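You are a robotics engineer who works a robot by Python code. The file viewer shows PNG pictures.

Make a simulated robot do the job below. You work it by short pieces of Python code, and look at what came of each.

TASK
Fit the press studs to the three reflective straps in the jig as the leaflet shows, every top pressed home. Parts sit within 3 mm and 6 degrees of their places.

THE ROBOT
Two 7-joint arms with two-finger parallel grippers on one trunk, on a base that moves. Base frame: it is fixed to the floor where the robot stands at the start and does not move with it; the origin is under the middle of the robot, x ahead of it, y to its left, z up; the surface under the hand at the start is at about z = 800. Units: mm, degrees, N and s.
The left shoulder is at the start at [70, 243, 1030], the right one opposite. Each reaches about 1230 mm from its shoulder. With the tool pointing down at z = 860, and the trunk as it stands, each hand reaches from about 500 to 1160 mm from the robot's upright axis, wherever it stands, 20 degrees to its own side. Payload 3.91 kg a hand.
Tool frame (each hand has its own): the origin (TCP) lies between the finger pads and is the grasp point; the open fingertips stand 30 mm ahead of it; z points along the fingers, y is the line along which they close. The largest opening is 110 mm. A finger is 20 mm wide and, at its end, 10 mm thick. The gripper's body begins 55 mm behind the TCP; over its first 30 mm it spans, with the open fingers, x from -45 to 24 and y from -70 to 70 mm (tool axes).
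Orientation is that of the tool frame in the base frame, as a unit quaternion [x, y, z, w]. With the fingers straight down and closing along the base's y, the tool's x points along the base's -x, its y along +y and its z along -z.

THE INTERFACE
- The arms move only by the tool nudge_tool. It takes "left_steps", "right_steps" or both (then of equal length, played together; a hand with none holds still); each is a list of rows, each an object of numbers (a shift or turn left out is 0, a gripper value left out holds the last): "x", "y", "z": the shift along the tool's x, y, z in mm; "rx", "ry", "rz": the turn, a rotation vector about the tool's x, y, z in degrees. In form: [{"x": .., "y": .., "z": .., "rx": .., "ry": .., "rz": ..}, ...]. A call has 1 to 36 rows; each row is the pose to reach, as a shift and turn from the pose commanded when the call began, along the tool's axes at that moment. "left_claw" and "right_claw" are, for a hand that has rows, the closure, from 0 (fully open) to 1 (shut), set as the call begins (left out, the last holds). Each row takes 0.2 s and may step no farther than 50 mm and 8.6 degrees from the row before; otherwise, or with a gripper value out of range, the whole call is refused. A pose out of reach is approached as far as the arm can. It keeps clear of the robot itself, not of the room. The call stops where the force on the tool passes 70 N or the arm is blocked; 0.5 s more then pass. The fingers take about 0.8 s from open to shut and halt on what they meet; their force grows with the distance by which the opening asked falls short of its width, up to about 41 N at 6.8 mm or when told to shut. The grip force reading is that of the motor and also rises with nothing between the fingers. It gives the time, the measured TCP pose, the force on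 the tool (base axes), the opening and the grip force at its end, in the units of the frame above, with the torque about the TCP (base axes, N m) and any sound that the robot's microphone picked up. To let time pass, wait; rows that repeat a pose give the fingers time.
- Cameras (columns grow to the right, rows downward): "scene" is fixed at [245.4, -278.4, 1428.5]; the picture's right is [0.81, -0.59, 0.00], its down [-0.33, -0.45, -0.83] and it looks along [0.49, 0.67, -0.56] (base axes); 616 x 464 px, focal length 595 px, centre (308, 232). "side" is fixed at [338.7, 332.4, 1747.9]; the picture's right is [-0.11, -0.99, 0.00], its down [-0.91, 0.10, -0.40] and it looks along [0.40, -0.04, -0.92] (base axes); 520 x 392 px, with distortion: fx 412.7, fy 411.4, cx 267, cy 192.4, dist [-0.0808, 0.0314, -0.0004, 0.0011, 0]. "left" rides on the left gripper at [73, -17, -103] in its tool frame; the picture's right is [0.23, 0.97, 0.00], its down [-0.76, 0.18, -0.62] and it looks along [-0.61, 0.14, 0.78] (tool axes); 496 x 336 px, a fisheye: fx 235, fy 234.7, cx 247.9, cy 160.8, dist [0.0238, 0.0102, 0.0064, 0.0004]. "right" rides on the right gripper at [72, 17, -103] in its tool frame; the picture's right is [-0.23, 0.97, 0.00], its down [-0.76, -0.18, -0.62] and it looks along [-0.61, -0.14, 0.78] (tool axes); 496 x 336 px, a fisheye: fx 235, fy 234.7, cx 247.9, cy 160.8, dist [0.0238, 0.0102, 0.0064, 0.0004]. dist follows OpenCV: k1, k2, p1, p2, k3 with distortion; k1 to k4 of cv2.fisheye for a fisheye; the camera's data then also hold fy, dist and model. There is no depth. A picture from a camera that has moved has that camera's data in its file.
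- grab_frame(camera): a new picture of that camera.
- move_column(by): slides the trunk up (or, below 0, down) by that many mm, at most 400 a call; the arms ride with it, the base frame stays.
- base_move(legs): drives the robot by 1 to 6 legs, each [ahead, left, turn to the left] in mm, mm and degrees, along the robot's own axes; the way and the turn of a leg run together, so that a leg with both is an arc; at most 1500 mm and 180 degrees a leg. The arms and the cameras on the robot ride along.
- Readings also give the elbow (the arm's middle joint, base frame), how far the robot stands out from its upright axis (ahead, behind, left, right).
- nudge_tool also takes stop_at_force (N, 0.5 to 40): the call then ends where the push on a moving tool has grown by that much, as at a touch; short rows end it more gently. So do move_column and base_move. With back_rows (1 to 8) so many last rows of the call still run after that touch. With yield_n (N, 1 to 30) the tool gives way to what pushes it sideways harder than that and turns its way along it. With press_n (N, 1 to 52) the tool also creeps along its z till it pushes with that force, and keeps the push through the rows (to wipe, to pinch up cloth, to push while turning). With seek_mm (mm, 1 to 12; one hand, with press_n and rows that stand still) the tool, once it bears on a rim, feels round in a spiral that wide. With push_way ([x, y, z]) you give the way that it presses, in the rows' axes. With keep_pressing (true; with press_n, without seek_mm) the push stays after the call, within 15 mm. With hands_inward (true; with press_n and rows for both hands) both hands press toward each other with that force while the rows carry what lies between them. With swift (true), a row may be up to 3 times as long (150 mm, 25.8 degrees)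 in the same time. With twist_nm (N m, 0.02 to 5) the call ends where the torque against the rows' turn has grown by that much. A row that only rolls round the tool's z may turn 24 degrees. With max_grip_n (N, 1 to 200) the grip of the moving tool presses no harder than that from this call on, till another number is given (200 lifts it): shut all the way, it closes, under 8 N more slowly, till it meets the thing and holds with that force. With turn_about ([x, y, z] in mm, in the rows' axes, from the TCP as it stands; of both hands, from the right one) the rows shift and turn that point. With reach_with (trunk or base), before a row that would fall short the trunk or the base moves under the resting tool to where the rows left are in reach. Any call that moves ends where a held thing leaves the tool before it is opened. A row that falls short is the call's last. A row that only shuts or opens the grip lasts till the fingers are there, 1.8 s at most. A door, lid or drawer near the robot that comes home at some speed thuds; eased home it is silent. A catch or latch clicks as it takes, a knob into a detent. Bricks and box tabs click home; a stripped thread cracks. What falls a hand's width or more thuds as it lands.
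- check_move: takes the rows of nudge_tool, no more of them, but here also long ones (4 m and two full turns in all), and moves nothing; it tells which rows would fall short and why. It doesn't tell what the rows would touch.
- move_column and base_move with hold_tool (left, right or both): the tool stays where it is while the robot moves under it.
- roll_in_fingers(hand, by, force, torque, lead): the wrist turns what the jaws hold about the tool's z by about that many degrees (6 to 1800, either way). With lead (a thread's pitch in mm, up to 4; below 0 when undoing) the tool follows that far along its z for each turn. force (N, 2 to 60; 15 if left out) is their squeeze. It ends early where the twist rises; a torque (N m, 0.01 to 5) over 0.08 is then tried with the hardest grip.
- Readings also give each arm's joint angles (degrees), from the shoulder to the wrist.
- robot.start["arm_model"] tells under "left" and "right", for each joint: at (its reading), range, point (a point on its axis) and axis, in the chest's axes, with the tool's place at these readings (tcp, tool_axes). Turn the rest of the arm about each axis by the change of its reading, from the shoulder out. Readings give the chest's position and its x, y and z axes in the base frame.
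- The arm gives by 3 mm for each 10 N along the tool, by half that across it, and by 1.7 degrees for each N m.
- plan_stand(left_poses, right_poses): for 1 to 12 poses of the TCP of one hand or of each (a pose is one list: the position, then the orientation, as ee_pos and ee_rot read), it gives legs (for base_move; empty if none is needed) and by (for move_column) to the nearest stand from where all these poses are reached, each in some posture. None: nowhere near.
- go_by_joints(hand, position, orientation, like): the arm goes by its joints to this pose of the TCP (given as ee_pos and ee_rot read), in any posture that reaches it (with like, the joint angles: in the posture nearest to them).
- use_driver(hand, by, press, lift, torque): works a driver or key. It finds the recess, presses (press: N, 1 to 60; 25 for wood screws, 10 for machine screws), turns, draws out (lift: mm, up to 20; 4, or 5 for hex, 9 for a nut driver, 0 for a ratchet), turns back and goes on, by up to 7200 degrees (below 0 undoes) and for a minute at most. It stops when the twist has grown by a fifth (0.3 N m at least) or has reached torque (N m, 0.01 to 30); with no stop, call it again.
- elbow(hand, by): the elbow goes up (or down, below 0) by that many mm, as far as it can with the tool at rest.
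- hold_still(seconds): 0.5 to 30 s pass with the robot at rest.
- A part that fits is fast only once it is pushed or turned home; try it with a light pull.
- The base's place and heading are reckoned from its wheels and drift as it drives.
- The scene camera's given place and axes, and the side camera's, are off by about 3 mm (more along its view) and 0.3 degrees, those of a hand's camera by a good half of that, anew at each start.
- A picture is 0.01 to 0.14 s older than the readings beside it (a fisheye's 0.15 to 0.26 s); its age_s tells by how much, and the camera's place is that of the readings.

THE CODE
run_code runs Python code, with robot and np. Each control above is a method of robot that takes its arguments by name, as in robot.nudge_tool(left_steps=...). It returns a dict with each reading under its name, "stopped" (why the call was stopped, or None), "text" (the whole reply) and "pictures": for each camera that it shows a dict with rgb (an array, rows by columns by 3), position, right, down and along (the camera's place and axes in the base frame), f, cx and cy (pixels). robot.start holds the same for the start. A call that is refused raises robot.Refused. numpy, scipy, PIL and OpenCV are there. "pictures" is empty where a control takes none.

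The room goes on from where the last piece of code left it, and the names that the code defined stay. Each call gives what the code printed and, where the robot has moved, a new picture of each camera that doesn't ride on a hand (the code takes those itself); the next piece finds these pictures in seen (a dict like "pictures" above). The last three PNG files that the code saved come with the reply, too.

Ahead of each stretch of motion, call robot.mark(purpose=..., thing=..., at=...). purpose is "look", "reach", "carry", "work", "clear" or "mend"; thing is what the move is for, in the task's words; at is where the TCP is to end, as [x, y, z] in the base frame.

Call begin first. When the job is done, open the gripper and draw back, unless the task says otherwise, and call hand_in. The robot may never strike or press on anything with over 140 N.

Request:
begin()

```text
The code runs in /workdir/runs/start0.
time_s: 0.0
left_ee_pos: [658.6, 572.4, 1125.5]
left_ee_rot: [0.0, 1.0, 0.0, 0.0]
left_wrist_force: [-0.5, 0.6, -1.3]
left_ft_torque: [-0.03, 0.0, -0.03]
left_finger_gap: 110.1
left_grasp_force: 0.0
left_joint angles: [110.7, 74.1, -82.4, 100.1, 100.9, -115.6, 28.8]
left_elbow: [241.4, 752.0, 1102.2]
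right_ee_pos: [739.8, -6.1, 1139.3]
right_ee_rot: [-0.001, 1.0, -0.001, 0.0]
right_wrist_force: [-0.4, 0.1, -0.2]
right_ft_torque: [0.01, 0.0, -0.01]
right_finger_gap: 110.1
right_grasp_force: 0.0
right_joint angles: [98.1, 24.0, -66.9, 94.3, -80.2, 115.3, -106.0]
right_elbow: [569.8, -429.8, 1114.0]
trunk travel left (down, up): [-475.0, 465.0]
robot x, y, heading: [-0.1, 0.6, 0.2]
stands out: [797.0, 270.0, 838.0, 519.0]
chest position: [9.6, 2.8, 1028.8]
chest axes: [[1.0, 0.0, -0.0091], [0.0, 1.0, -0.0035], [0.0091, 0.0035, 1.0]]
at 0 s; pictures: scene, side
```

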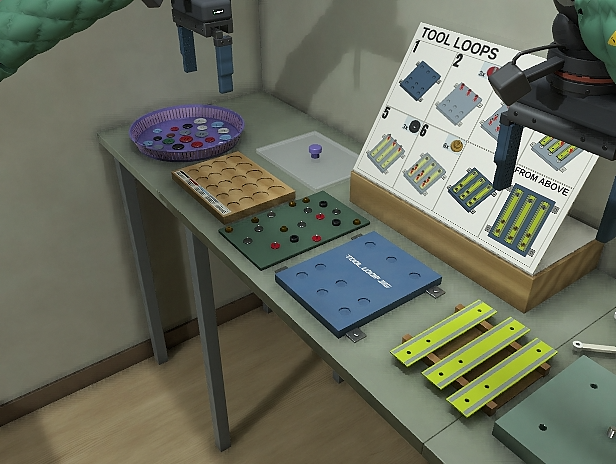

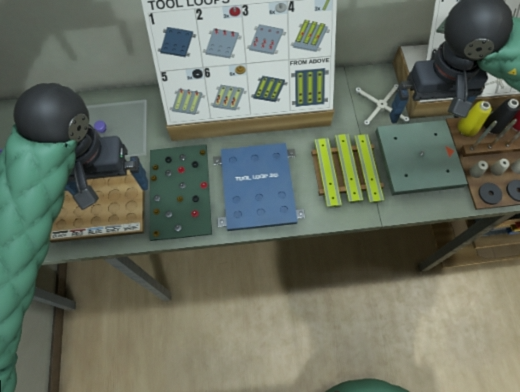

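```python
from PIL import Image
import cv2, os
print(robot.start.keys())
P={}
for c in ['scene','side','left','right']:
    r=robot.grab_frame(camera=c)
    p=r['pictures'][c]
    P[c]=p
    print(c,{k:v for k,v in p.items() if k!='rgb'})
def up(img,box=None,s=3):
    if box is not None:
        img=img[box[1]:box[3],box[0]:box[2]]
    return Image.fromarray(cv2.resize(img,None,fx=s,fy=s,interpolation=cv2.INTER_CUBIC))
up(P['left']['rgb'],s=2).save('l.png')
up(P['right']['rgb'],s=2).save('r.png')
up(P['side']['rgb'],(130,0,350,140),6).save('s.png')
print(robot.start['arm_model'])
```

```text
dict_keys(['stopped', 'text', 'time_s', 'left_ee_pos', 'left_ee_rot', 'left_wrist_force', 'left_ft_torque', 'left_finger_gap', 'left_grasp_force', 'left_joint angles', 'left_elbow', 'right_ee_pos', 'right_ee_rot', 'right_wrist_force', 'right_ft_torque', 'right_finger_gap', 'right_grasp_force', 'right_joint angles', 'right_elbow', 'trunk travel left (down, up)', 'robot x, y, heading', 'stands out', 'chest position', 'chest axes', 'pictures', 'arm_model'])
scene {'position': array([ 245.4, -278.4, 1428.5]), 'right': array([ 0.8093, -0.5874,  0.    ]), 'down': array([-0.3279, -0.4518, -0.8297]), 'along': array([ 0.4873,  0.6715, -0.5582]), 'f': 594.7, 'cx': 308.0, 'cy': 232.0, 'age_s': 0.043}
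side {'position': array([ 338.7,  332.4, 1747.9]), 'right': array([-0.1072, -0.9942,  0.    ]), 'down': array([-0.9114,  0.0983, -0.3995]), 'along': array([ 0.3972, -0.0428, -0.9167]), 'f': 412.7, 'cx': 267.0, 'cy': 192.4, 'fy': 411.4, 'dist': array([-0.0808,  0.0314, -0.0004,  0.0011,  0.    ]), 'model': 'radial', 'age_s': 0.052}
left {'position': array([ 586.8,  556.3, 1230.7]), 'right': array([-2.284e-01,  9.736e-01, -7.000e-04]), 'down': array([0.762 , 0.1792, 0.6223]), 'along': array([ 0.6059,  0.1416, -0.7828]), 'f': 235.0, 'cx': 247.9, 'cy': 160.8, 'fy': 234.7, 'dist': array([0.0238, 0.0102, 0.0064, 0.0004]), 'model': 'fisheye', 'age_s': 0.216}
right {'position': array([ 669. ,   11.5, 1243. ]), 'right': array([ 0.2293,  0.9733, -0.002 ]), 'down': array([ 0.762 , -0.1782,  0.6225]), 'along': array([ 0.6055, -0.1443, -0.7826]), 'f': 235.0, 'cx': 247.9, 'cy': 160.8, 'fy': 234.7, 'dist': array([0.0238, 0.0102, 0.0064, 0.0004]), 'model': 'fisheye', 'age_s': 0.234}
{'left': {'at': [110.74, 74.12, -82.42, 100.11, 100.89, -115.58, 28.82], 'range': [[-66.0, 170.0], [-23.0, 147.0], [-147.0, 147.0], [2.0, 144.0], [-164.0, 164.0], [-115.0, 115.0], [-172.0, 172.0]], 'point': [[60.6, 152.3, 1.8], [60.6, 238.9, 2.1], [102.0, 394.9, 18.8], [229.7, 748.7, 75.0], [369.6, 712.2, 152.5], [635.3, 563.8, 302.7], [636.3, 564.1, 247.7]], 'axis': [[0.0, -1.0, -0.0035], [-0.3627, -0.0033, 0.9319], [-0.255, -0.9615, -0.1026], [0.4777, -0.033, -0.8779], [-0.7829, 0.4373, -0.4425], [-0.4816, -0.8763, -0.0139], [-0.0172, -0.0064, 0.9998]], 'slides': [False, False, False, False, False, False, False], 'tcp': [638.6, 565.0, 112.7], 'tool_axes': [[-0.9999, -0.0004, -0.0172], [-0.0005, 1.0, 0.0064], [0.0172, 0.0064, -0.9998]]}, 'right': {'at': [98.09, 24.0, -66.85, 94.33, -80.16, 115.27, -106.0],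 'range': [[-66.0, 170.0], [-23.0, 147.0], [-147.0, 147.0], [2.0, 144.0], [-164.0, 164.0], [-115.0, 115.0], [-172.0, 172.0]], 'point': [[60.6, -159.5, 0.7], [60.6, -246.1, 0.4], [207.2, -312.2, 22.4], [560.7, -435.2, 90.2], [633.6, -309.4, 166.1], [715.7, -15.2, 314.2], [716.6, -14.9, 259.2]], 'axis': [[0.0, -1.0, -0.0035], [0.1496, 0.0035, -0.9887], [0.9033, -0.4072, 0.1353], [-0.2957, -0.3622, 0.8839], [0.2418, 0.8668, 0.4361], [-0.9611, 0.2757, -0.0151], [0.0174, 0.0057, -0.9998]], 'slides': [False, False, False, False, False, False, False], 'tcp': [719.0, -14.1, 124.2], 'tool_axes': [[-0.9998, 0.0001, -0.0174], [0.0, 1.0, 0.0057], [0.0174, 0.0057, -0.9998]]}}
at 0 s; pictures: l.png, r.png, s.png
```

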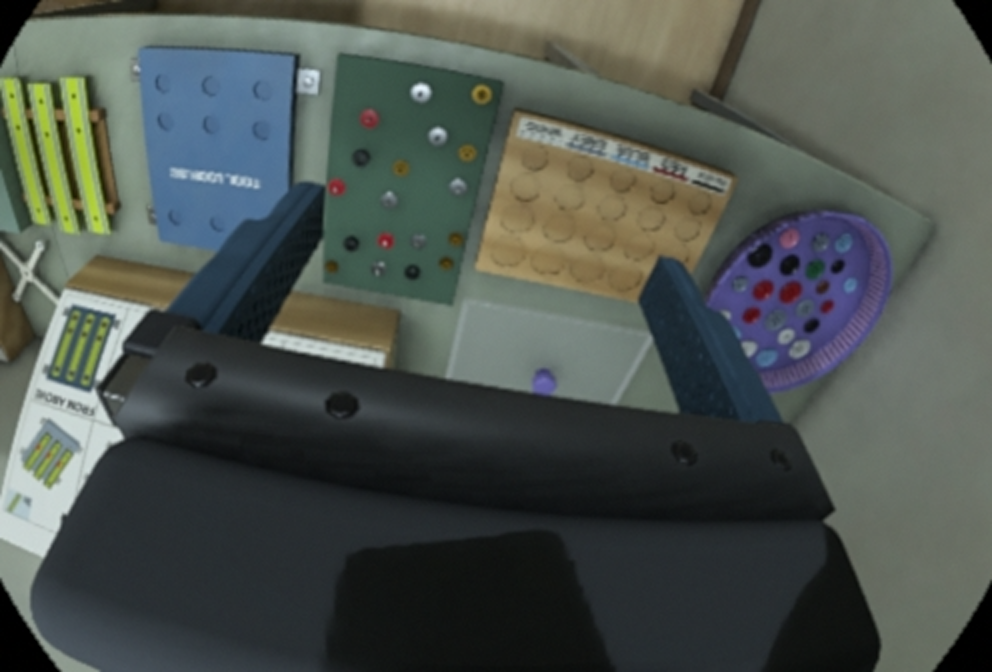

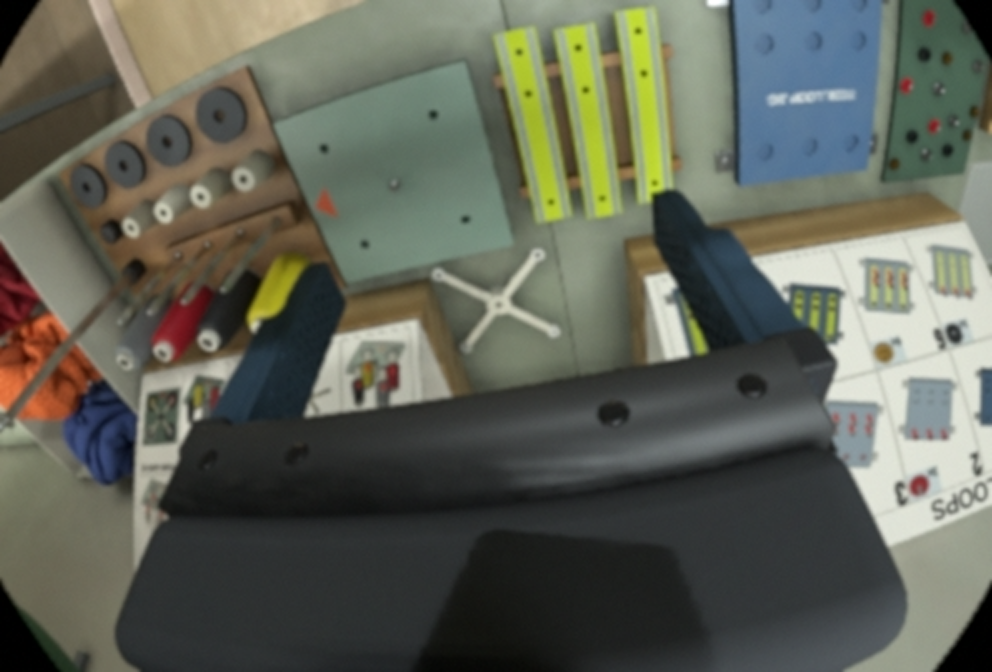

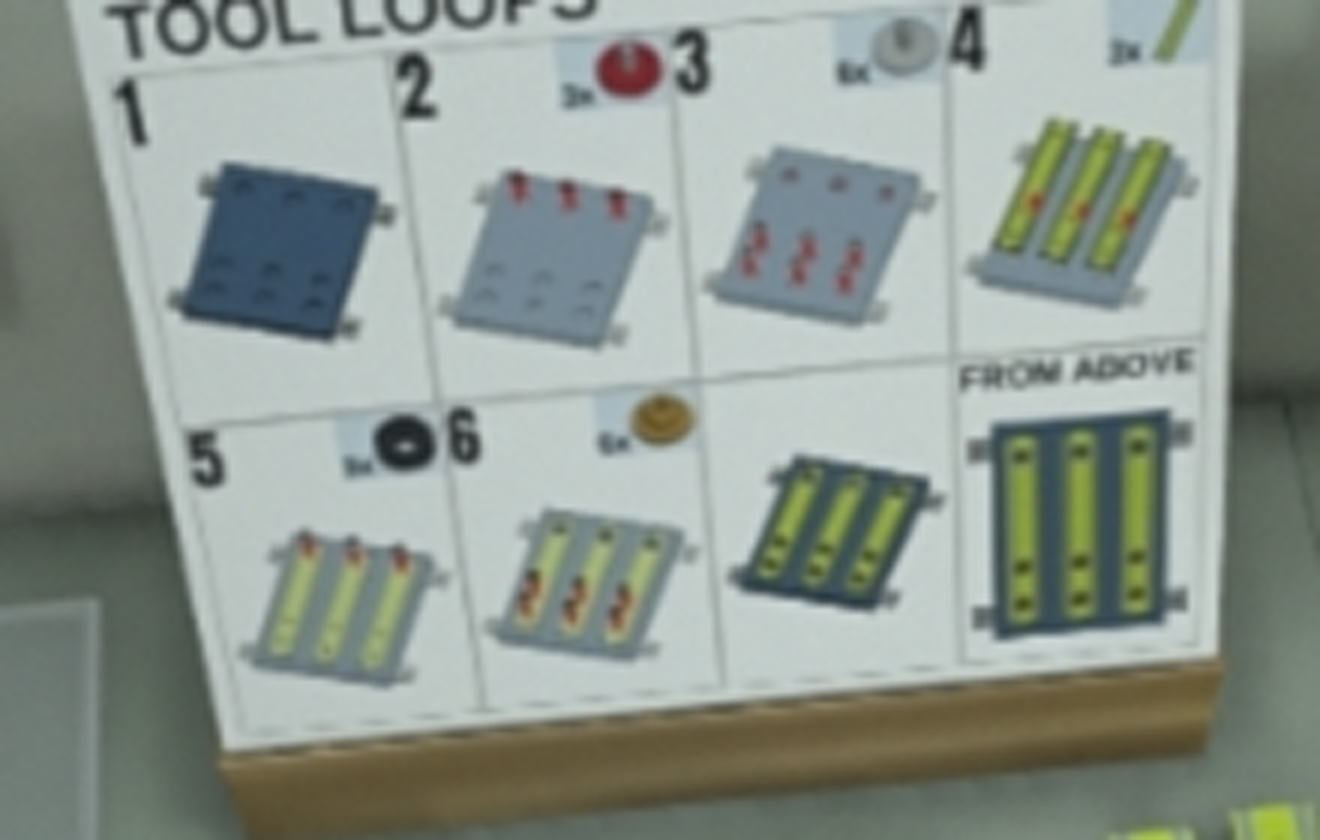

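```python
def avg(c,n=8):
    ims=[]
    for i in range(n):
        p=robot.grab_frame(camera=c)['pictures'][c]
        ims.append(p['rgb'].astype(np.float32))
    p=dict(p); p['rgb']=np.clip(np.mean(ims,0)+.5,0,255).astype(np.uint8)
    return p
for c in ['scene','side','left','right']:
    P[c]=avg(c)
P0=dict(P)
up(P['scene']['rgb'],(210,180,380,280),8).save('a.png')
up(P['scene']['rgb'],(340,20,600,280),5).save('b.png')
up(P['left']['rgb'],(150,15,265,160),8).save('c.png')
```

```text
at 0 s; pictures: a.png, b.png, c.png
```

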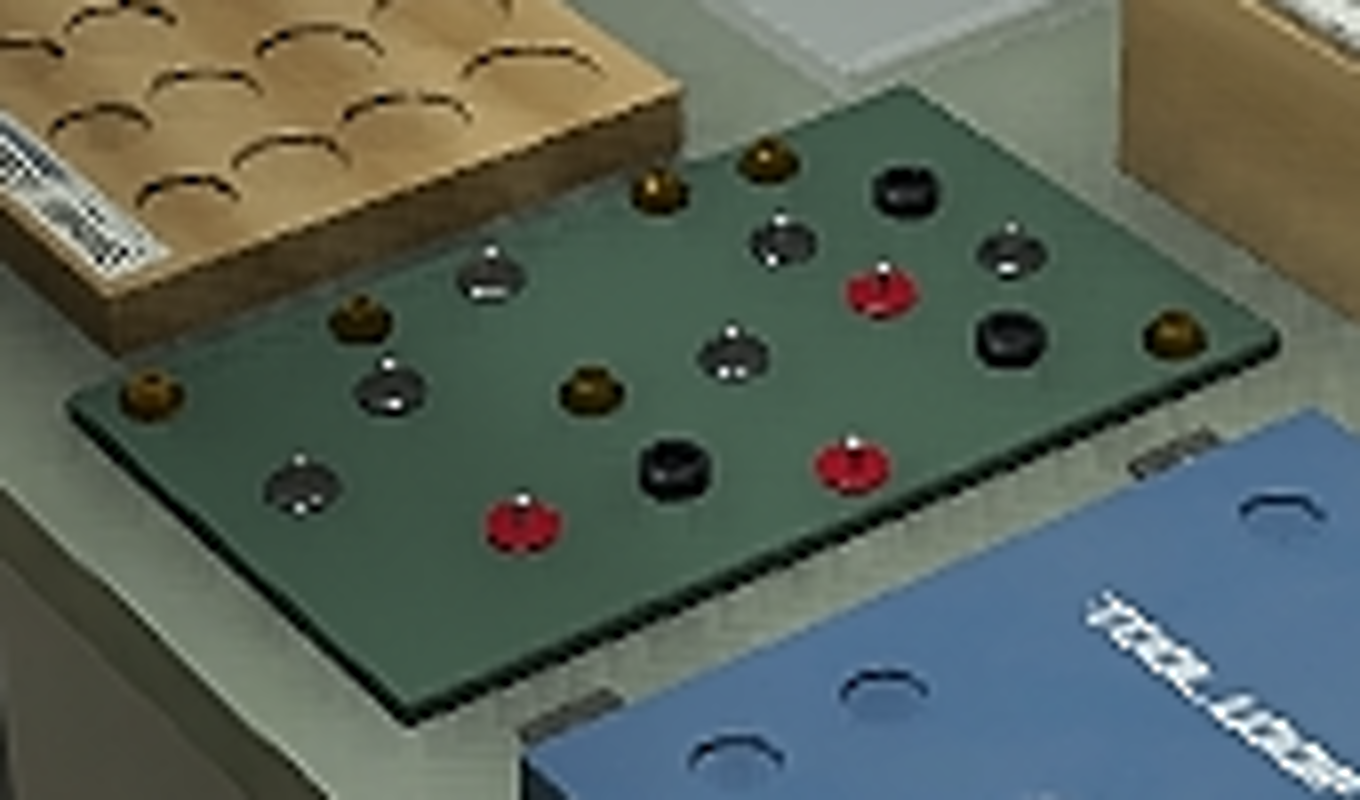

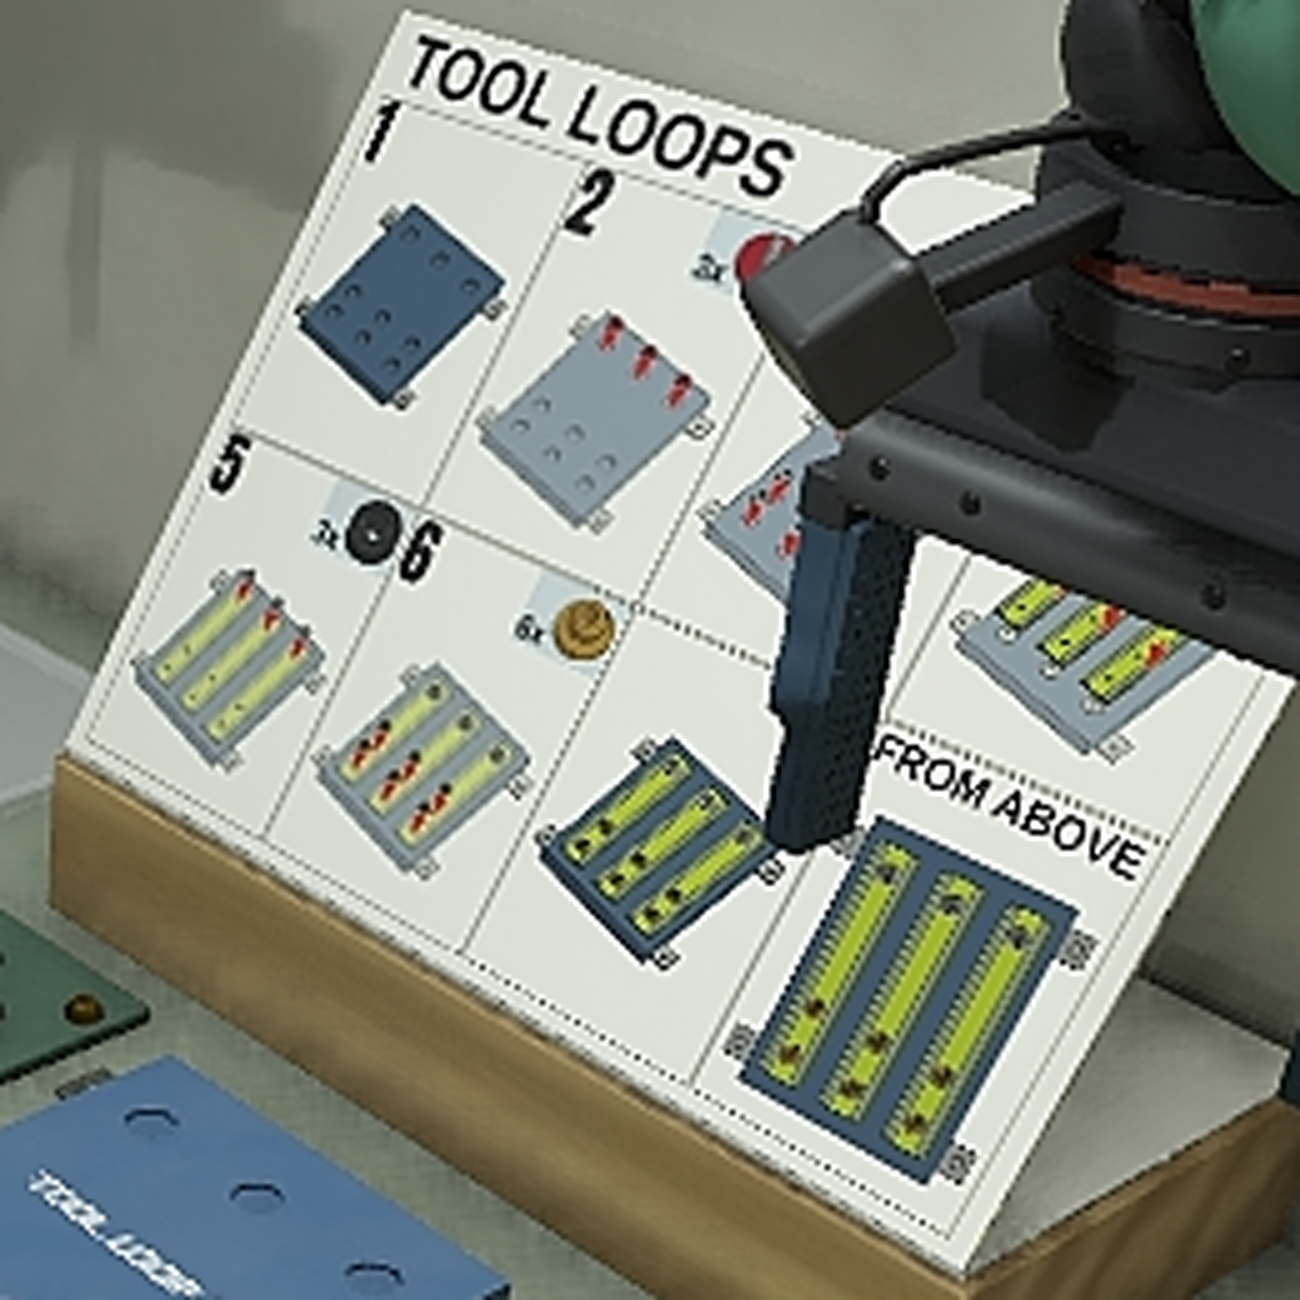

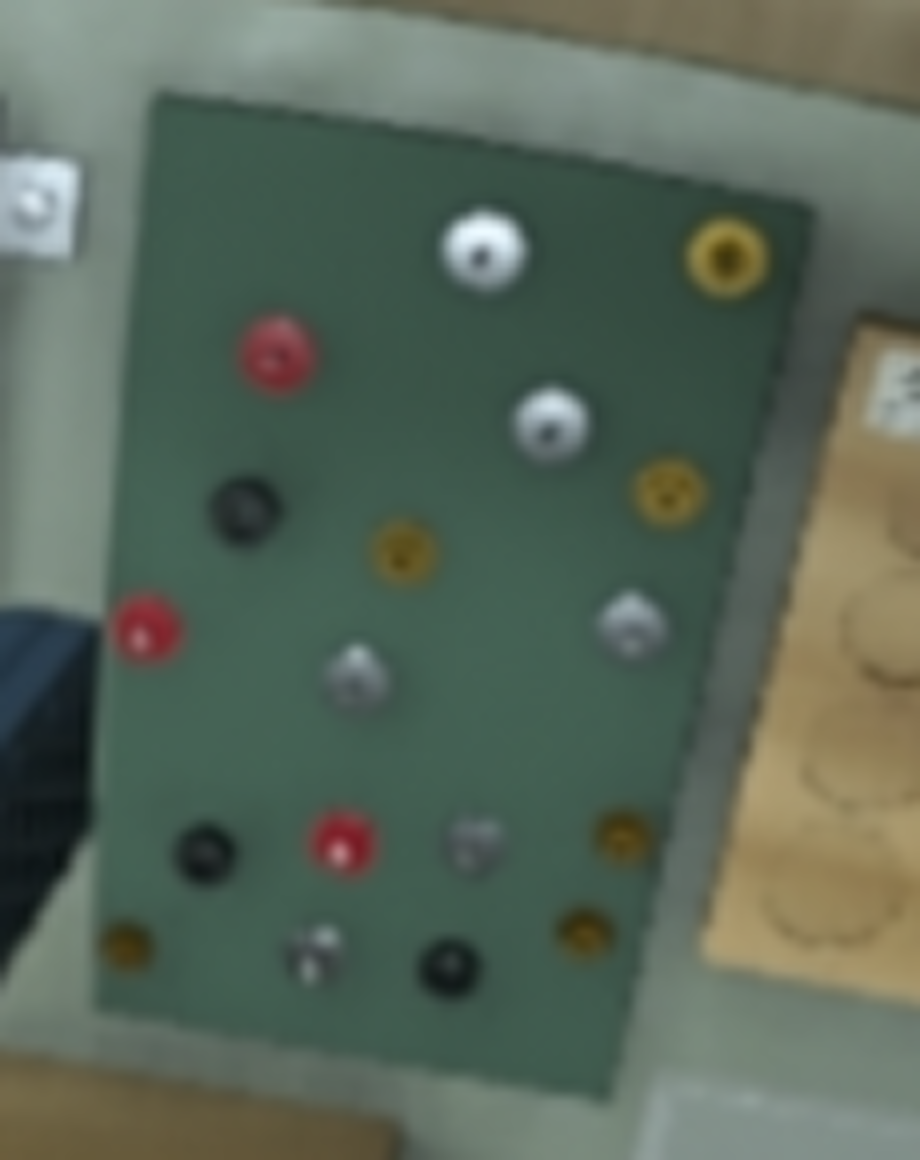

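```python
from scipy.spatial.transform import Rotation as Rot
from scipy.optimize import least_squares
def camR(p): 
    M=np.array([p['right'],p['down'],p['along']],float)
    U,_,Vt=np.linalg.svd(M); return U@Vt
def proj(p,X):
    X=np.atleast_2d(np.array(X,float))
    Y=(X-p['position'])@camR(p).T
    fx=p['f']; fy=p.get('fy',fx)
    m=p.get('model')
    if m=='fisheye':
        r=np.hypot(Y[:,0],Y[:,1]); th=np.arctan2(r,Y[:,2]); k=p['dist']
        td=th*(1+k[0]*th**2+k[1]*th**4+k[2]*th**6+k[3]*th**8)
        s=td/np.maximum(r,1e-9); x=Y[:,0]*s; y=Y[:,1]*s
    else:
        x=Y[:,0]/Y[:,2]; y=Y[:,1]/Y[:,2]
        if m=='radial':
            k1,k2,p1,p2,k3=p['dist']; r2=x*x+y*y; f=1+k1*r2+k2*r2**2+k3*r2**3
            x,y=x*f+2*p1*x*y+p2*(r2+2*x*x), y*f+p1*(r2+2*y*y)+2*p2*x*y
    return np.stack([fx*x+p['cx'],fy*y+p['cy']],1)
def ray(p,uv):
    uv=np.atleast_2d(np.array(uv,float)); fx=p['f']; fy=p.get('fy',fx)
    x=(uv[:,0]-p['cx'])/fx; y=(uv[:,1]-p['cy'])/fy; m=p.get('model')
    if m=='fisheye':
        td=np.hypot(x,y); th=td.copy(); k=p['dist']
        for i in range(20): th=td/(1+k[0]*th**2+k[1]*th**4+k[2]*th**6+k[3]*th**8)
        s=np.sin(th)/np.maximum(td,1e-9); d=np.stack([x*s,y*s,np.cos(th)],1)
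    else:
        if m=='radial':
            k1,k2,p1,p2,k3=p['dist']; x0,y0=x.copy(),y.copy()
            for i in range(20):
                r2=x*x+y*y; f=1+k1*r2+k2*r2**2+k3*r2**3
                x,y=(x0-2*p1*x*y-p2*(r2+2*x*x))/f,(y0-p1*(r2+2*y*y)-2*p2*x*y)/f
        d=np.stack([x,y,np.ones_like(x)],1); d/=np.linalg.norm(d,axis=1)[:,None]
    return d@camR(p)
def onz(p,uv,z):
    d=ray(p,uv); t=(z-p['position'][2])/d[:,2]; return p['position']+d*t[:,None]
def ortho(p,x0,x1,y0,y1,z,s=4,interp=cv2.INTER_CUBIC):
    # image up = +x, image left = +y
    xs=x1-(np.arange(int((x1-x0)*s))+.5)/s; ys=y1-(np.arange(int((y1-y0)*s))+.5)/s
    XX,YY=np.meshgrid(xs,ys,indexing='ij')
    uv=proj(p,np.stack([XX.ravel(),YY.ravel(),np.full(XX.size,z)],1)).astype(np.float32)
    return cv2.remap(p['rgb'],uv[:,0].reshape(XX.shape),uv[:,1].reshape(XX.shape),interp)
def grid(img,x0,x1,y0,y1,s,step=20):
    img=img.copy()
    for x in np.arange(np.ceil(x0/step)*step,x1,step):
        v=int((x1-x)*s); cv2.line(img,(0,v),(8,v),(255,255,0),1); cv2.putText(img,str(int(x)),(10,v+4),0,.4,(255,255,0),1)
    for y in np.arange(np.ceil(y0/step)*step,y1,step):
        u=int((y1-y)*s); cv2.line(img,(u,0),(u,8),(255,255,0),1); cv2.putText(img,str(int(y)),(u-12,20),0,.4,(255,255,0),1)
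    return img
B=(620,960,0,600)
for c,n in [('scene','a'),('side','b'),('left','c')]:
    Image.fromarray(grid(ortho(P[c],*B,805,2.5),*B,2.5)).save(n+'.png')
```

```text
at 0 s; pictures: a.png, b.png, c.png
```

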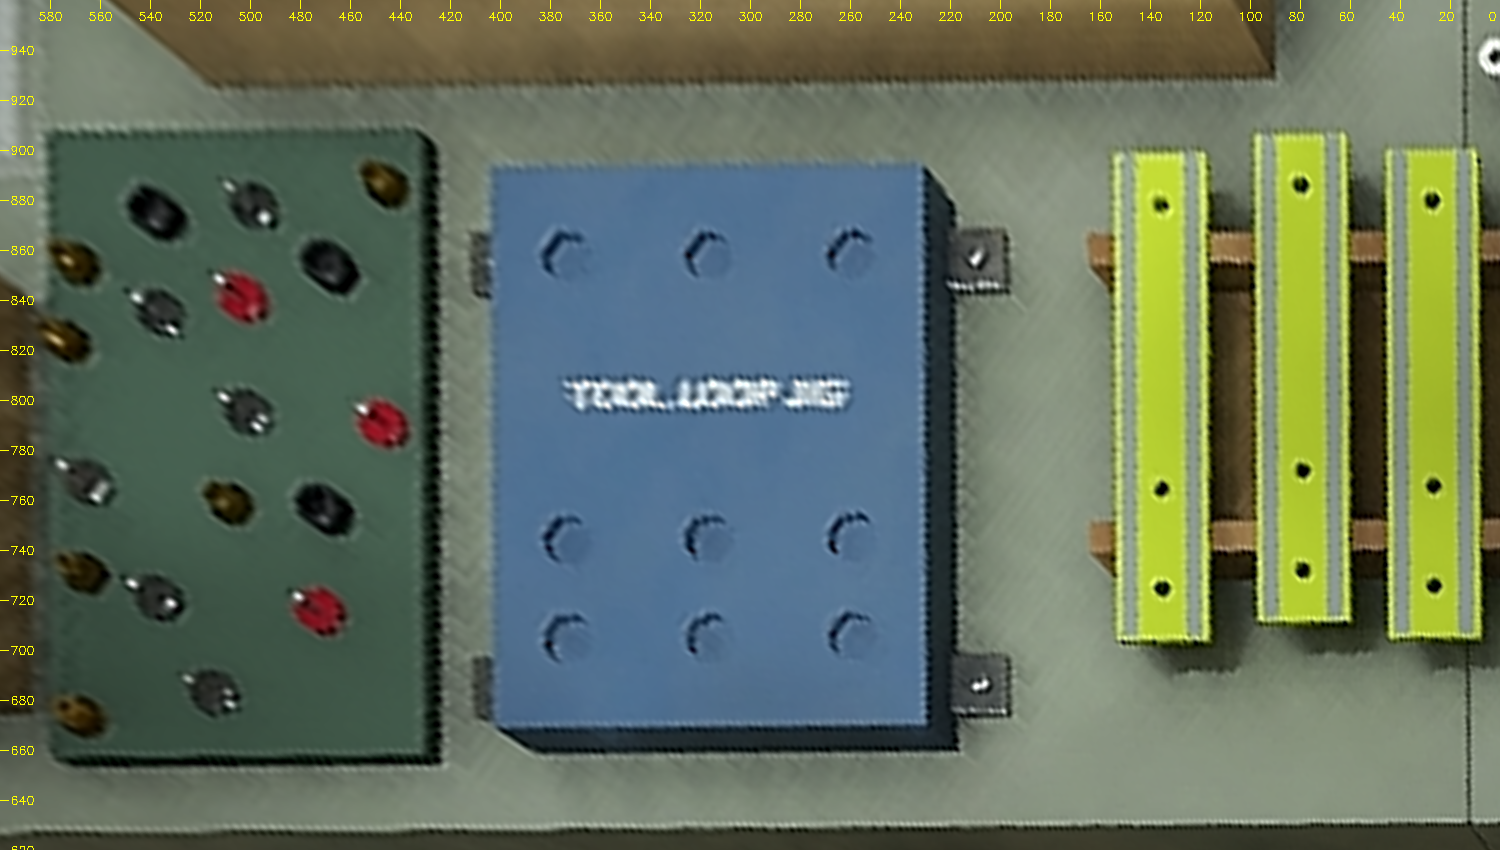

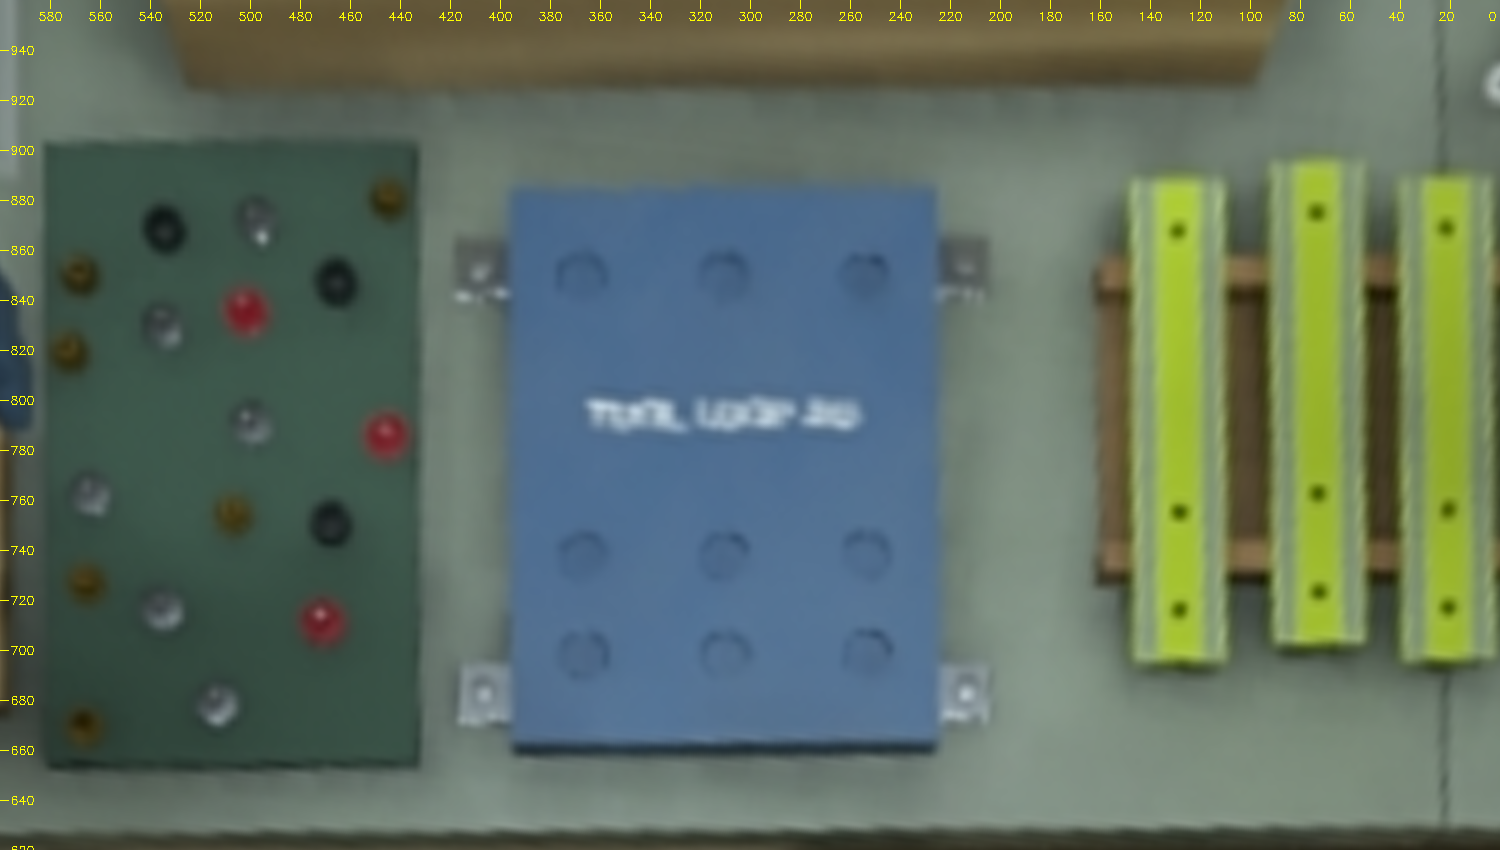

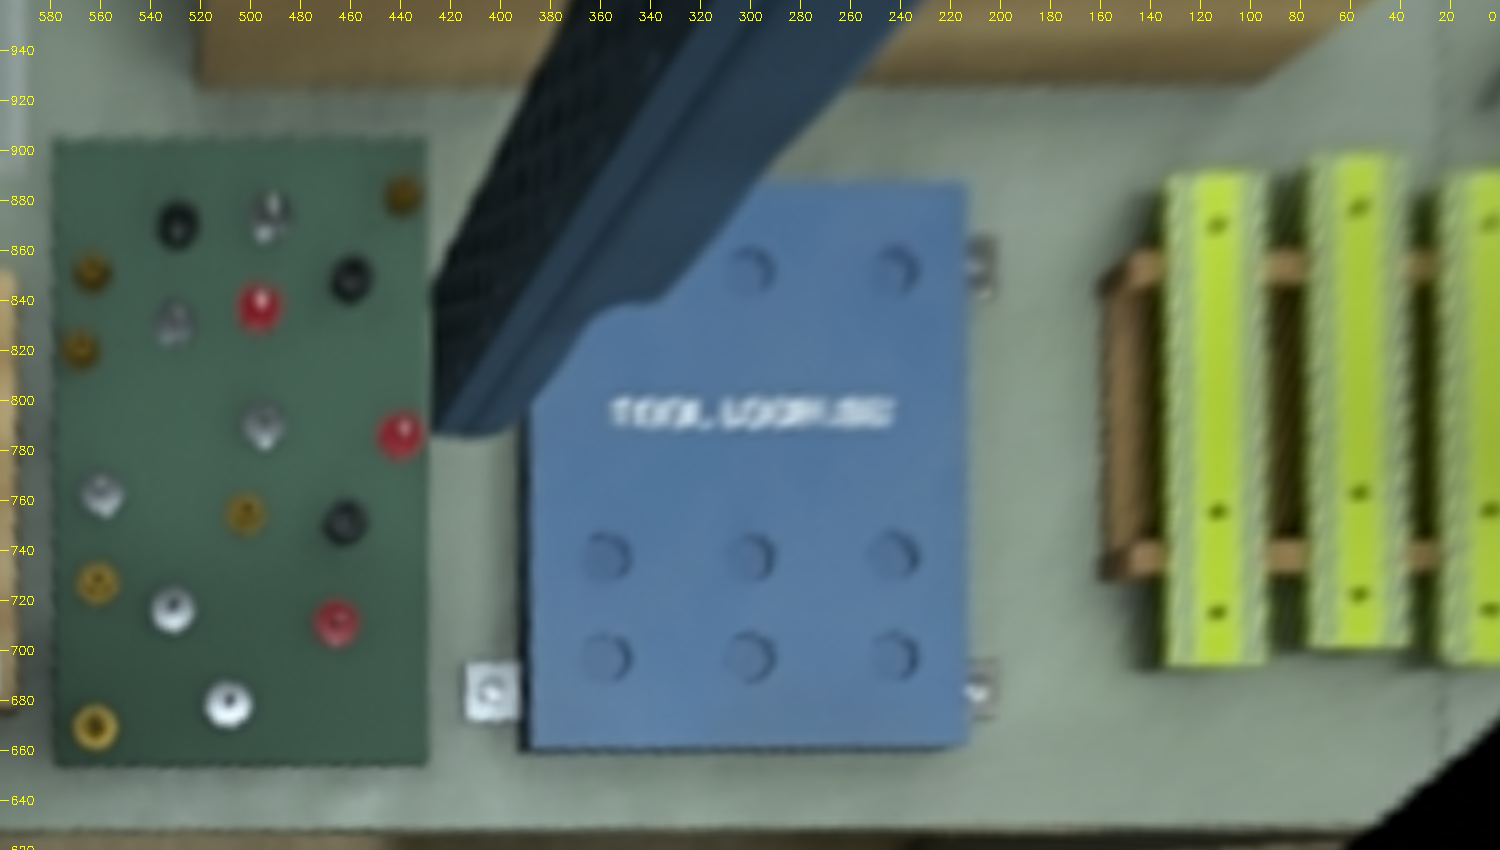

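```python
def o2px(c,u,v,B=B,s=2.5,z=805):
    return proj(P0[c],[B[1]-(v+.5)/s,B[3]-(u+.5)/s,z])[0]
F={ # scene, side, left (ortho px)
'R1':[(319,610),(323,621),(337,622)],'R2':[(382,423),(386,436),(401,436)],'R3':[(243,297),(245,311),(259,307)],
'S1':[(215,692),(217,705),(228,704)],'S2':[(160,597),(162,610),(173,609)],'S3':[(89,481),(91,496),(102,495)],
'S4':[(248,412),(251,424),(264,425)],'S5':[(160,312),(162,326),(175,324)],'S6':[(255,204),(257,219),(270,215)],
'K1':[(324,509),(331,524),(345,523)],'K2':[(330,266),(337,283),(351,280)],'K3':[(156,212),(164,229),(177,225)],
'G1':[(82,716),(84,727),(95,726)],'G2':[(85,572),(86,584),(97,583)],'G3':[(229,503),(233,515),(245,514)],
'G4':[(67,340),(69,353),(81,350)],'G5':[(77,263),(80,275),(92,273)],'G6':[(385,185),(388,199),(403,195)],
'pA0':[(568,638),(583,654),(606,657)],'pB0':[(711,637),(725,653),(750,657)],'pC0':[(854,635),(867,652),(894,657)],
'pA1':[(568,538),(583,556),(606,556)],'pB1':[(710,537),(724,555),(750,556)],'pC1':[(853,535),(866,554),(894,556)],
'pA2':[(566,255),(581,276),None],'pB2':[(709,254),(723,275),(749,271)],'pC2':[(852,252),(864,275),(893,271)],
'h10':[(1162,588),(1179,610),(1216,612)],'h11':[(1161,489),(1179,512),(1217,511)],'h12':[(1160,205),(1177,231),(1217,225)],
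'h20':[(1303,570),(1319,592),(1358,594)],'h21':[(1302,470),(1318,493),(1359,493)],'h22':[(1300,185),(1316,212),(1359,207)],
'h30':[(1434,586),(1448,607),(1490,610)],'h31':[(1433,486),(1448,509),(1490,509)],'h32':[(1432,200),(1446,228),(1489,222)],
'j00':[(495,727),(513,744),(531,746)],'j10':[(927,724),(938,742),(969,745)],'j01':[(491,166),(510,187),None],'j11':[(924,164),(936,186),(968,183)],
'm00':[(52,759),(47,766),(54,765)],'m10':[(430,756),(420,765),(428,765)],'m01':[(48,130),(45,143),(52,138)],'m11':[(425,128),(418,142),(427,137)],
}
cams=['scene','side','left']
obs=[(k,c,o2px(c,*v[i])) for k,v in F.items() for i,c in enumerate(cams) if v[i] is not None]
names=list(F)
def adj(p,d):
    q=dict(p); R=camR(p); Rn=R@Rot.from_rotvec(np.radians(d[3:])).as_matrix().T
    q['right'],q['down'],q['along']=Rn; q['position']=p['position']+d[:3]; return q
X0=np.array([onz(P0['side'],o2px('side',*F[k][1]),810)[0] for k in names])
def res(v):
    D=v[:18].reshape(3,6); X=v[18:].reshape(-1,3)
    C={c:adj(P0[c],D[i]) for i,c in enumerate(cams)}
    r=[(proj(C[c],X[names.index(k)])[0]-uv)/.3 for k,c,uv in obs]
    pr=D/np.array([[3,3,3,.3,.3,.3]]*2+[[1.6,1.6,1.6,.16,.16,.16]])
    return np.r_[np.ravel(r),pr.ravel()]
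s=least_squares(res,np.r_[np.zeros(18),X0.ravel()])
print(np.round(s.x[:18].reshape(3,6),2), np.sqrt(np.mean(s.fun**2)))
W={k:x for k,x in zip(names,s.x[18:].reshape(-1,3))}
for k in names: print(k,np.round(W[k],1))
D0=s.x[:18].reshape(3,6)
Image.fromarray(grid(ortho(P['right'],*B,825,2.5),*B,2.5)).save('a.png')
up(P['scene']['rgb'],(380,290,570,425),7).save('b.png')
```

```text
[[-0.88  1.47 -0.83  0.06  0.07 -0.  ]
 [-0.28 -1.51  1.31 -0.11 -0.04 -0.03]
 [ 0.33  0.01 -0.13 -0.03  0.    0.06]] 0.3175304164917804
R1 [709.5 466.3 811.1]
R2 [783.1 441.1 811.2]
R3 [833.8 497.2 810.4]
S1 [677.4 509.  809.9]
S2 [715.  530.7 809.9]
S3 [760.5 558.8 809.9]
S4 [787.9 495.  810.5]
S5 [827.7 530.3 810.2]
S6 [870.6 492.7 810. ]
K1 [748.3 463.2 811.9]
K2 [844.2 460.8 811.7]
K3 [865.5 529.4 811.9]
G1 [668.3 561.7 810. ]
G2 [725.3 560.9 809.7]
G3 [752.1 502.5 810.6]
G4 [817.1 567.4 810.1]
G5 [847.5 563.1 810.3]
G6 [877.9 440.4 810.7]
pA0 [694.6 362.6 816. ]
pB0 [694.9 306.4 816. ]
pC0 [695.3 250.1 816.1]
pA1 [733.8 362.6 815.9]
pB1 [734.  306.6 816.1]
pC1 [734.4 250.4 816.2]
pA2 [844.9 363.5 815.6]
pB2 [845. 307. 816.]
pC2 [845.4 250.9 815.9]
h10 [711.6 127.3 818.7]
h11 [750.2 127.5 819. ]
h12 [860.9 127.9 819. ]
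h20 [718.6  72.2 818.7]
h21 [757.5  72.4 819. ]
h22 [868.2  73.  819.3]
h30 [712.5  21.1 818.6]
h31 [751.3  21.3 818.8]
h32 [862.7  21.7 818.8]
j00 [659.7 391.3 815.7]
j10 [660.4 221.5 816.2]
j01 [878.9 391.7 816.8]
j11 [879.6 222.2 816.4]
m00 [653.5 577.8 806.8]
m10 [654.5 428.5 805.7]
m01 [902.9 578.6 807.2]
m11 [904.3 429.3 806.3]
at 0 s; pictures: a.png, b.png
```

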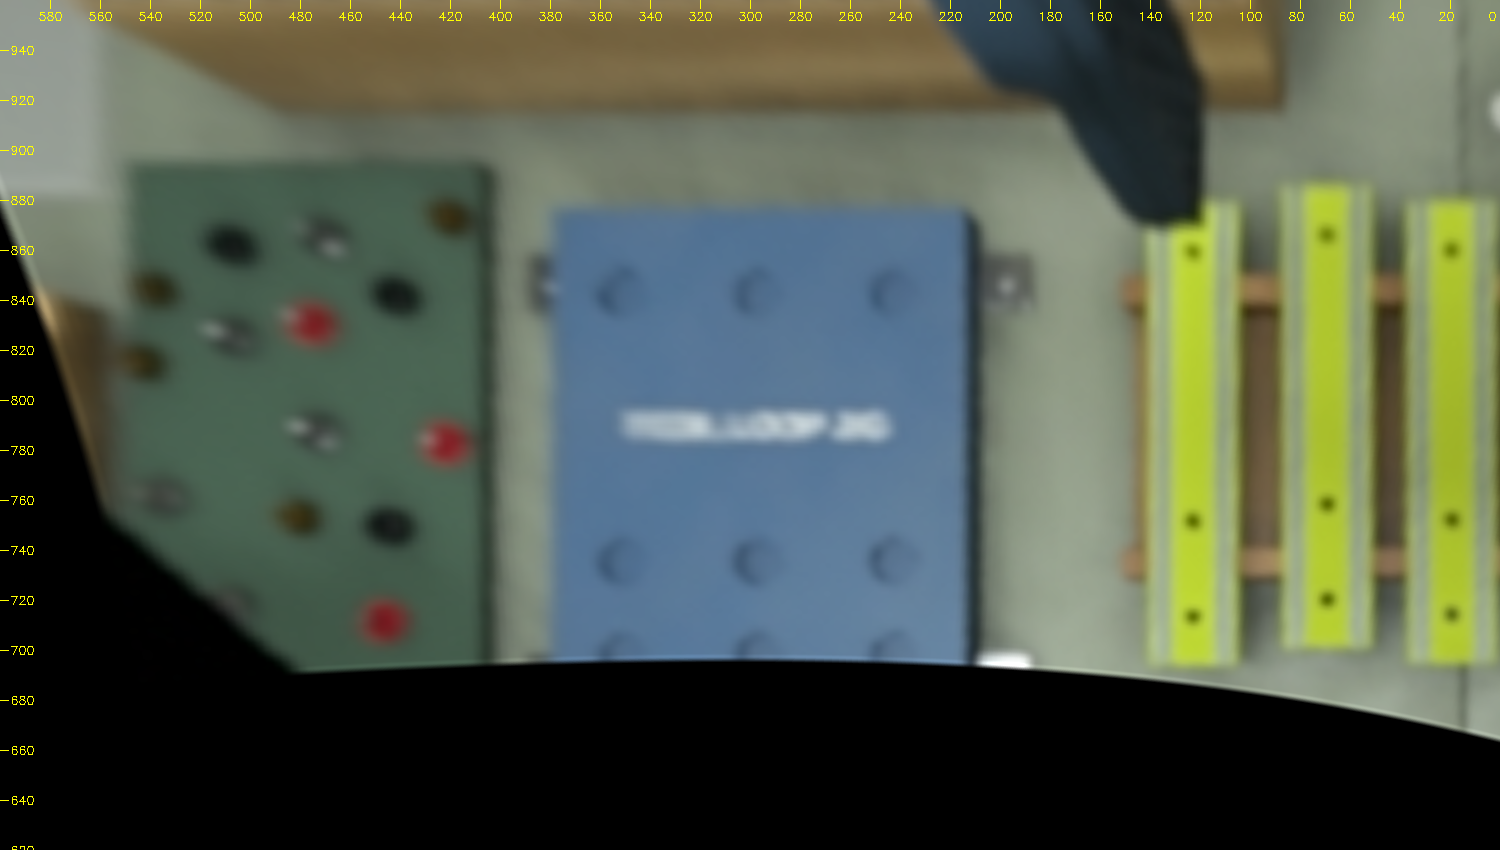

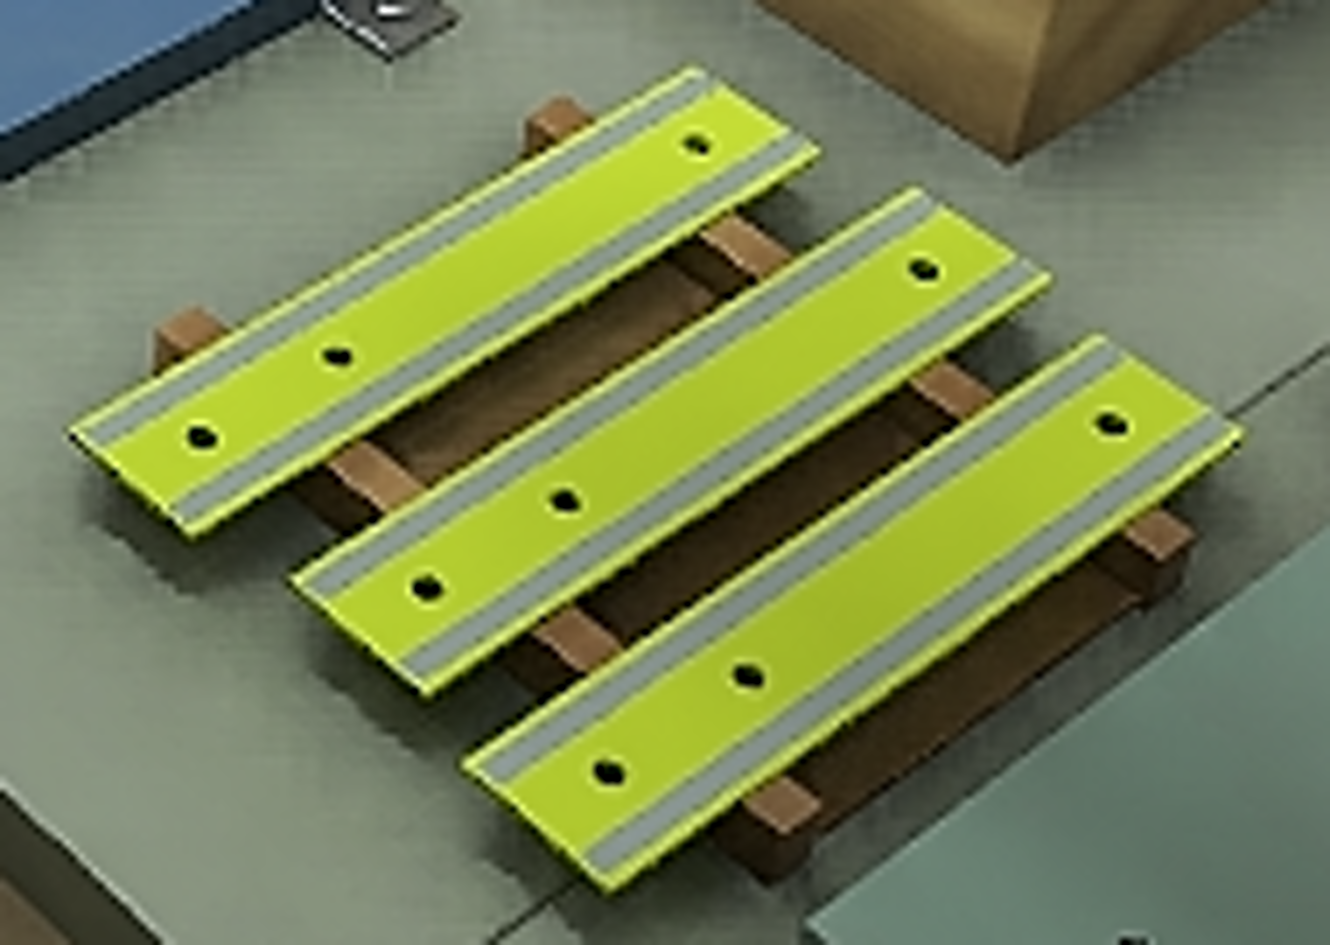

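```python
ST={'r':robot.start}
LOG=[]; PICS=[]
def pose(h): 
    r=ST['r']; return np.array(r[h+'_ee_pos'],float), Rot.from_quat(r[h+'_ee_rot'])
RD=Rot.from_quat([0,1,0,0])
def Rz(a): return Rot.from_euler('z',a,degrees=True)*RD
def show(r,h):
    print('t',r['time_s'],h,r[h+'_ee_pos'],'rot',np.round((Rot.from_quat(r[h+'_ee_rot'])*RD.inv()).as_rotvec(degrees=True),2),'F',r[h+'_wrist_force'],'gap',r[h+'_finger_gap'],'grip',r[h+'_grasp_force'],'stop',r['stopped'], {k:v for k,v in r.items() if 'sound' in k or 'heard' in k})
def rows_for(h,pts,R1=None,v=200,n=None):
    p0,R0=pose(h)
    pts=np.array([p0]+[np.array(p,float) for p in pts])
    # round the corners
    Q=pts
    for it in range(3):
        if len(Q)>2:
            N=[Q[0]]
            for i in range(1,len(Q)-1):
                a,b,c=Q[i-1],Q[i],Q[i+1]
                la,lc=np.linalg.norm(a-b),np.linalg.norm(c-b); d=min(la*.3,lc*.3,25)
                N+= [b+(a-b)/max(la,1e-6)*d, b+(c-b)/max(lc,1e-6)*d]
            N.append(Q[-1]); Q=np.array(N)
    L=np.r_[0,np.cumsum(np.linalg.norm(np.diff(Q,axis=0),axis=1))]
    rv=np.zeros(3) if R1 is None else (R0.inv()*R1).as_rotvec(degrees=True)
    if n is None: n=int(max(2,np.ceil(L[-1]*1.57/(v*.2)),np.ceil(np.linalg.norm(rv)*1.57/7.5)))
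    n=min(n,36)
    u=(1-np.cos(np.pi*np.arange(1,n+1)/n))/2
    rows=[]
    for t in u:
        p=np.array([np.interp(t*L[-1],L,Q[:,i]) for i in range(3)]); d=R0.inv().apply(p-p0); w=rv*t
        rows.append(dict(x=float(d[0]),y=float(d[1]),z=float(d[2]),rx=float(w[0]),ry=float(w[1]),rz=float(w[2])))
    return rows
def nudge(h,rows,gap=None,quiet=False,**kw):
    a={h+'_steps':rows}
    if gap is not None: a[h+'_claw']=float(np.clip(1-gap/110,0,1))
    r=robot.nudge_tool(**a,**kw); ST['r']=r; LOG.append(r)
    if not quiet: show(r,h)
    return r
def go(h,pts,R1=None,gap=None,v=200,n=None,**kw):
    return nudge(h,rows_for(h,pts,R1,v,n),gap,**kw)
def snap(c,n=4,tag=''):
    import time; time.sleep(.25)
    ims=[]
    for i in range(n):
        r=robot.grab_frame(camera=c); p=r['pictures'][c]; ims.append(p['rgb'].astype(np.float32))
    p=dict(p); p['rgb']=np.clip(np.mean(ims,0)+.5,0,255).astype(np.uint8); p['tag']=tag; p['cam']=c
    if c in('left','right'):
        if c+'_ee_pos' in r: ST['r']={**ST['r'],**{k:v for k,v in r.items() if k not in('pictures','text','stopped')}}
        p['tcp'],p['R']=pose(c); p['gap']=ST['r'][c+'_finger_gap']
    PICS.append(p); return p
for c in ['left','right']: P0[c]['tcp'],P0[c]['R']=pose(c); P0[c]['gap']=110.1
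robot.mark(purpose='reach',thing='red cap',at=[709.5,466.3,890])
r=go('left',[[709.5,466.3,890]],RD,gap=24,v=230)
print(r['text'])
p1=snap('left',6,'hoverR1')
print({k:v for k,v in p1.items() if k!='rgb'})
up(p1['rgb'],s=3).save('a.png')
```

```text
t 2.8 left [709.0, 465.5, 892.2] rot [-0.11  0.    0.11] F [-0.1, -0.4, 0.5] gap 24.0 grip 0.1 stop None {}
time_s: 2.8
left_ee_pos: [709.0, 465.5, 892.2]
left_ee_rot: [-0.001, 1.0, -0.001, 0.0]
left_wrist_force: [-0.1, -0.4, 0.5]
left_ft_torque: [-0.02, 0.0, 0.01]
left_finger_gap: 24.0
left_grasp_force: 0.1
left_joint angles: [95.9, 70.6, -90.3, 108.5, 93.2, -94.1, 38.1]
left_elbow: [284.4, 738.6, 1050.3]
right_ee_pos: [739.8, -5.9, 1139.3]
right_ee_rot: [-0.001, 1.0, -0.001, -0.001]
right_wrist_force: [-0.1, -0.5, -0.6]
right_ft_torque: [0.0, 0.03, -0.01]
right_finger_gap: 110.1
right_grasp_force: 0.1
right_joint angles: [98.2, 23.9, -66.8, 94.2, -80.0, 115.4, -105.9]
right_elbow: [572.5, -427.9, 1115.0]
left joints allow a turn about the tool's z of: [210.0, -130.0]
trunk travel left (down, up): [-475.0, 465.0]
robot x, y, heading: [-0.1, 0.6, 0.2]
stands out: [797.0, 270.0, 827.0, 519.0]
chest position: [9.1, 4.0, 1026.9]
chest axes: [[1.0, -0.0001, -0.0095], [0.0001, 1.0, -0.0031], [0.0095, 0.0031, 1.0]]
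{'position': array([635.8, 449.4, 996.2]), 'right': array([-2.266e-01,  9.740e-01, -5.000e-04]), 'down': array([0.7627, 0.1777, 0.6219]), 'along': array([ 0.6058,  0.1406, -0.7831]), 'f': 235.0, 'cx': 247.9, 'cy': 160.8, 'fy': 234.7, 'dist': array([0.0238, 0.0102, 0.0064, 0.0004]), 'model': 'fisheye', 'age_s': 0.202, 'tag': 'hoverR1', 'cam': 'left', 'tcp': array([709. , 465.5, 892.2]), 'R': Rotation.from_matrix(array([[-9.999980e-01, -1.999996e-03,  1.999996e-06],
                            [-1.999996e-03,  9.999960e-01, -1.999996e-03],
                            [ 1.999996e-06, -1.999996e-03, -9.999980e-01]])), 'gap': 24.0}
at 3 s; pictures: scene, side, a.png
```

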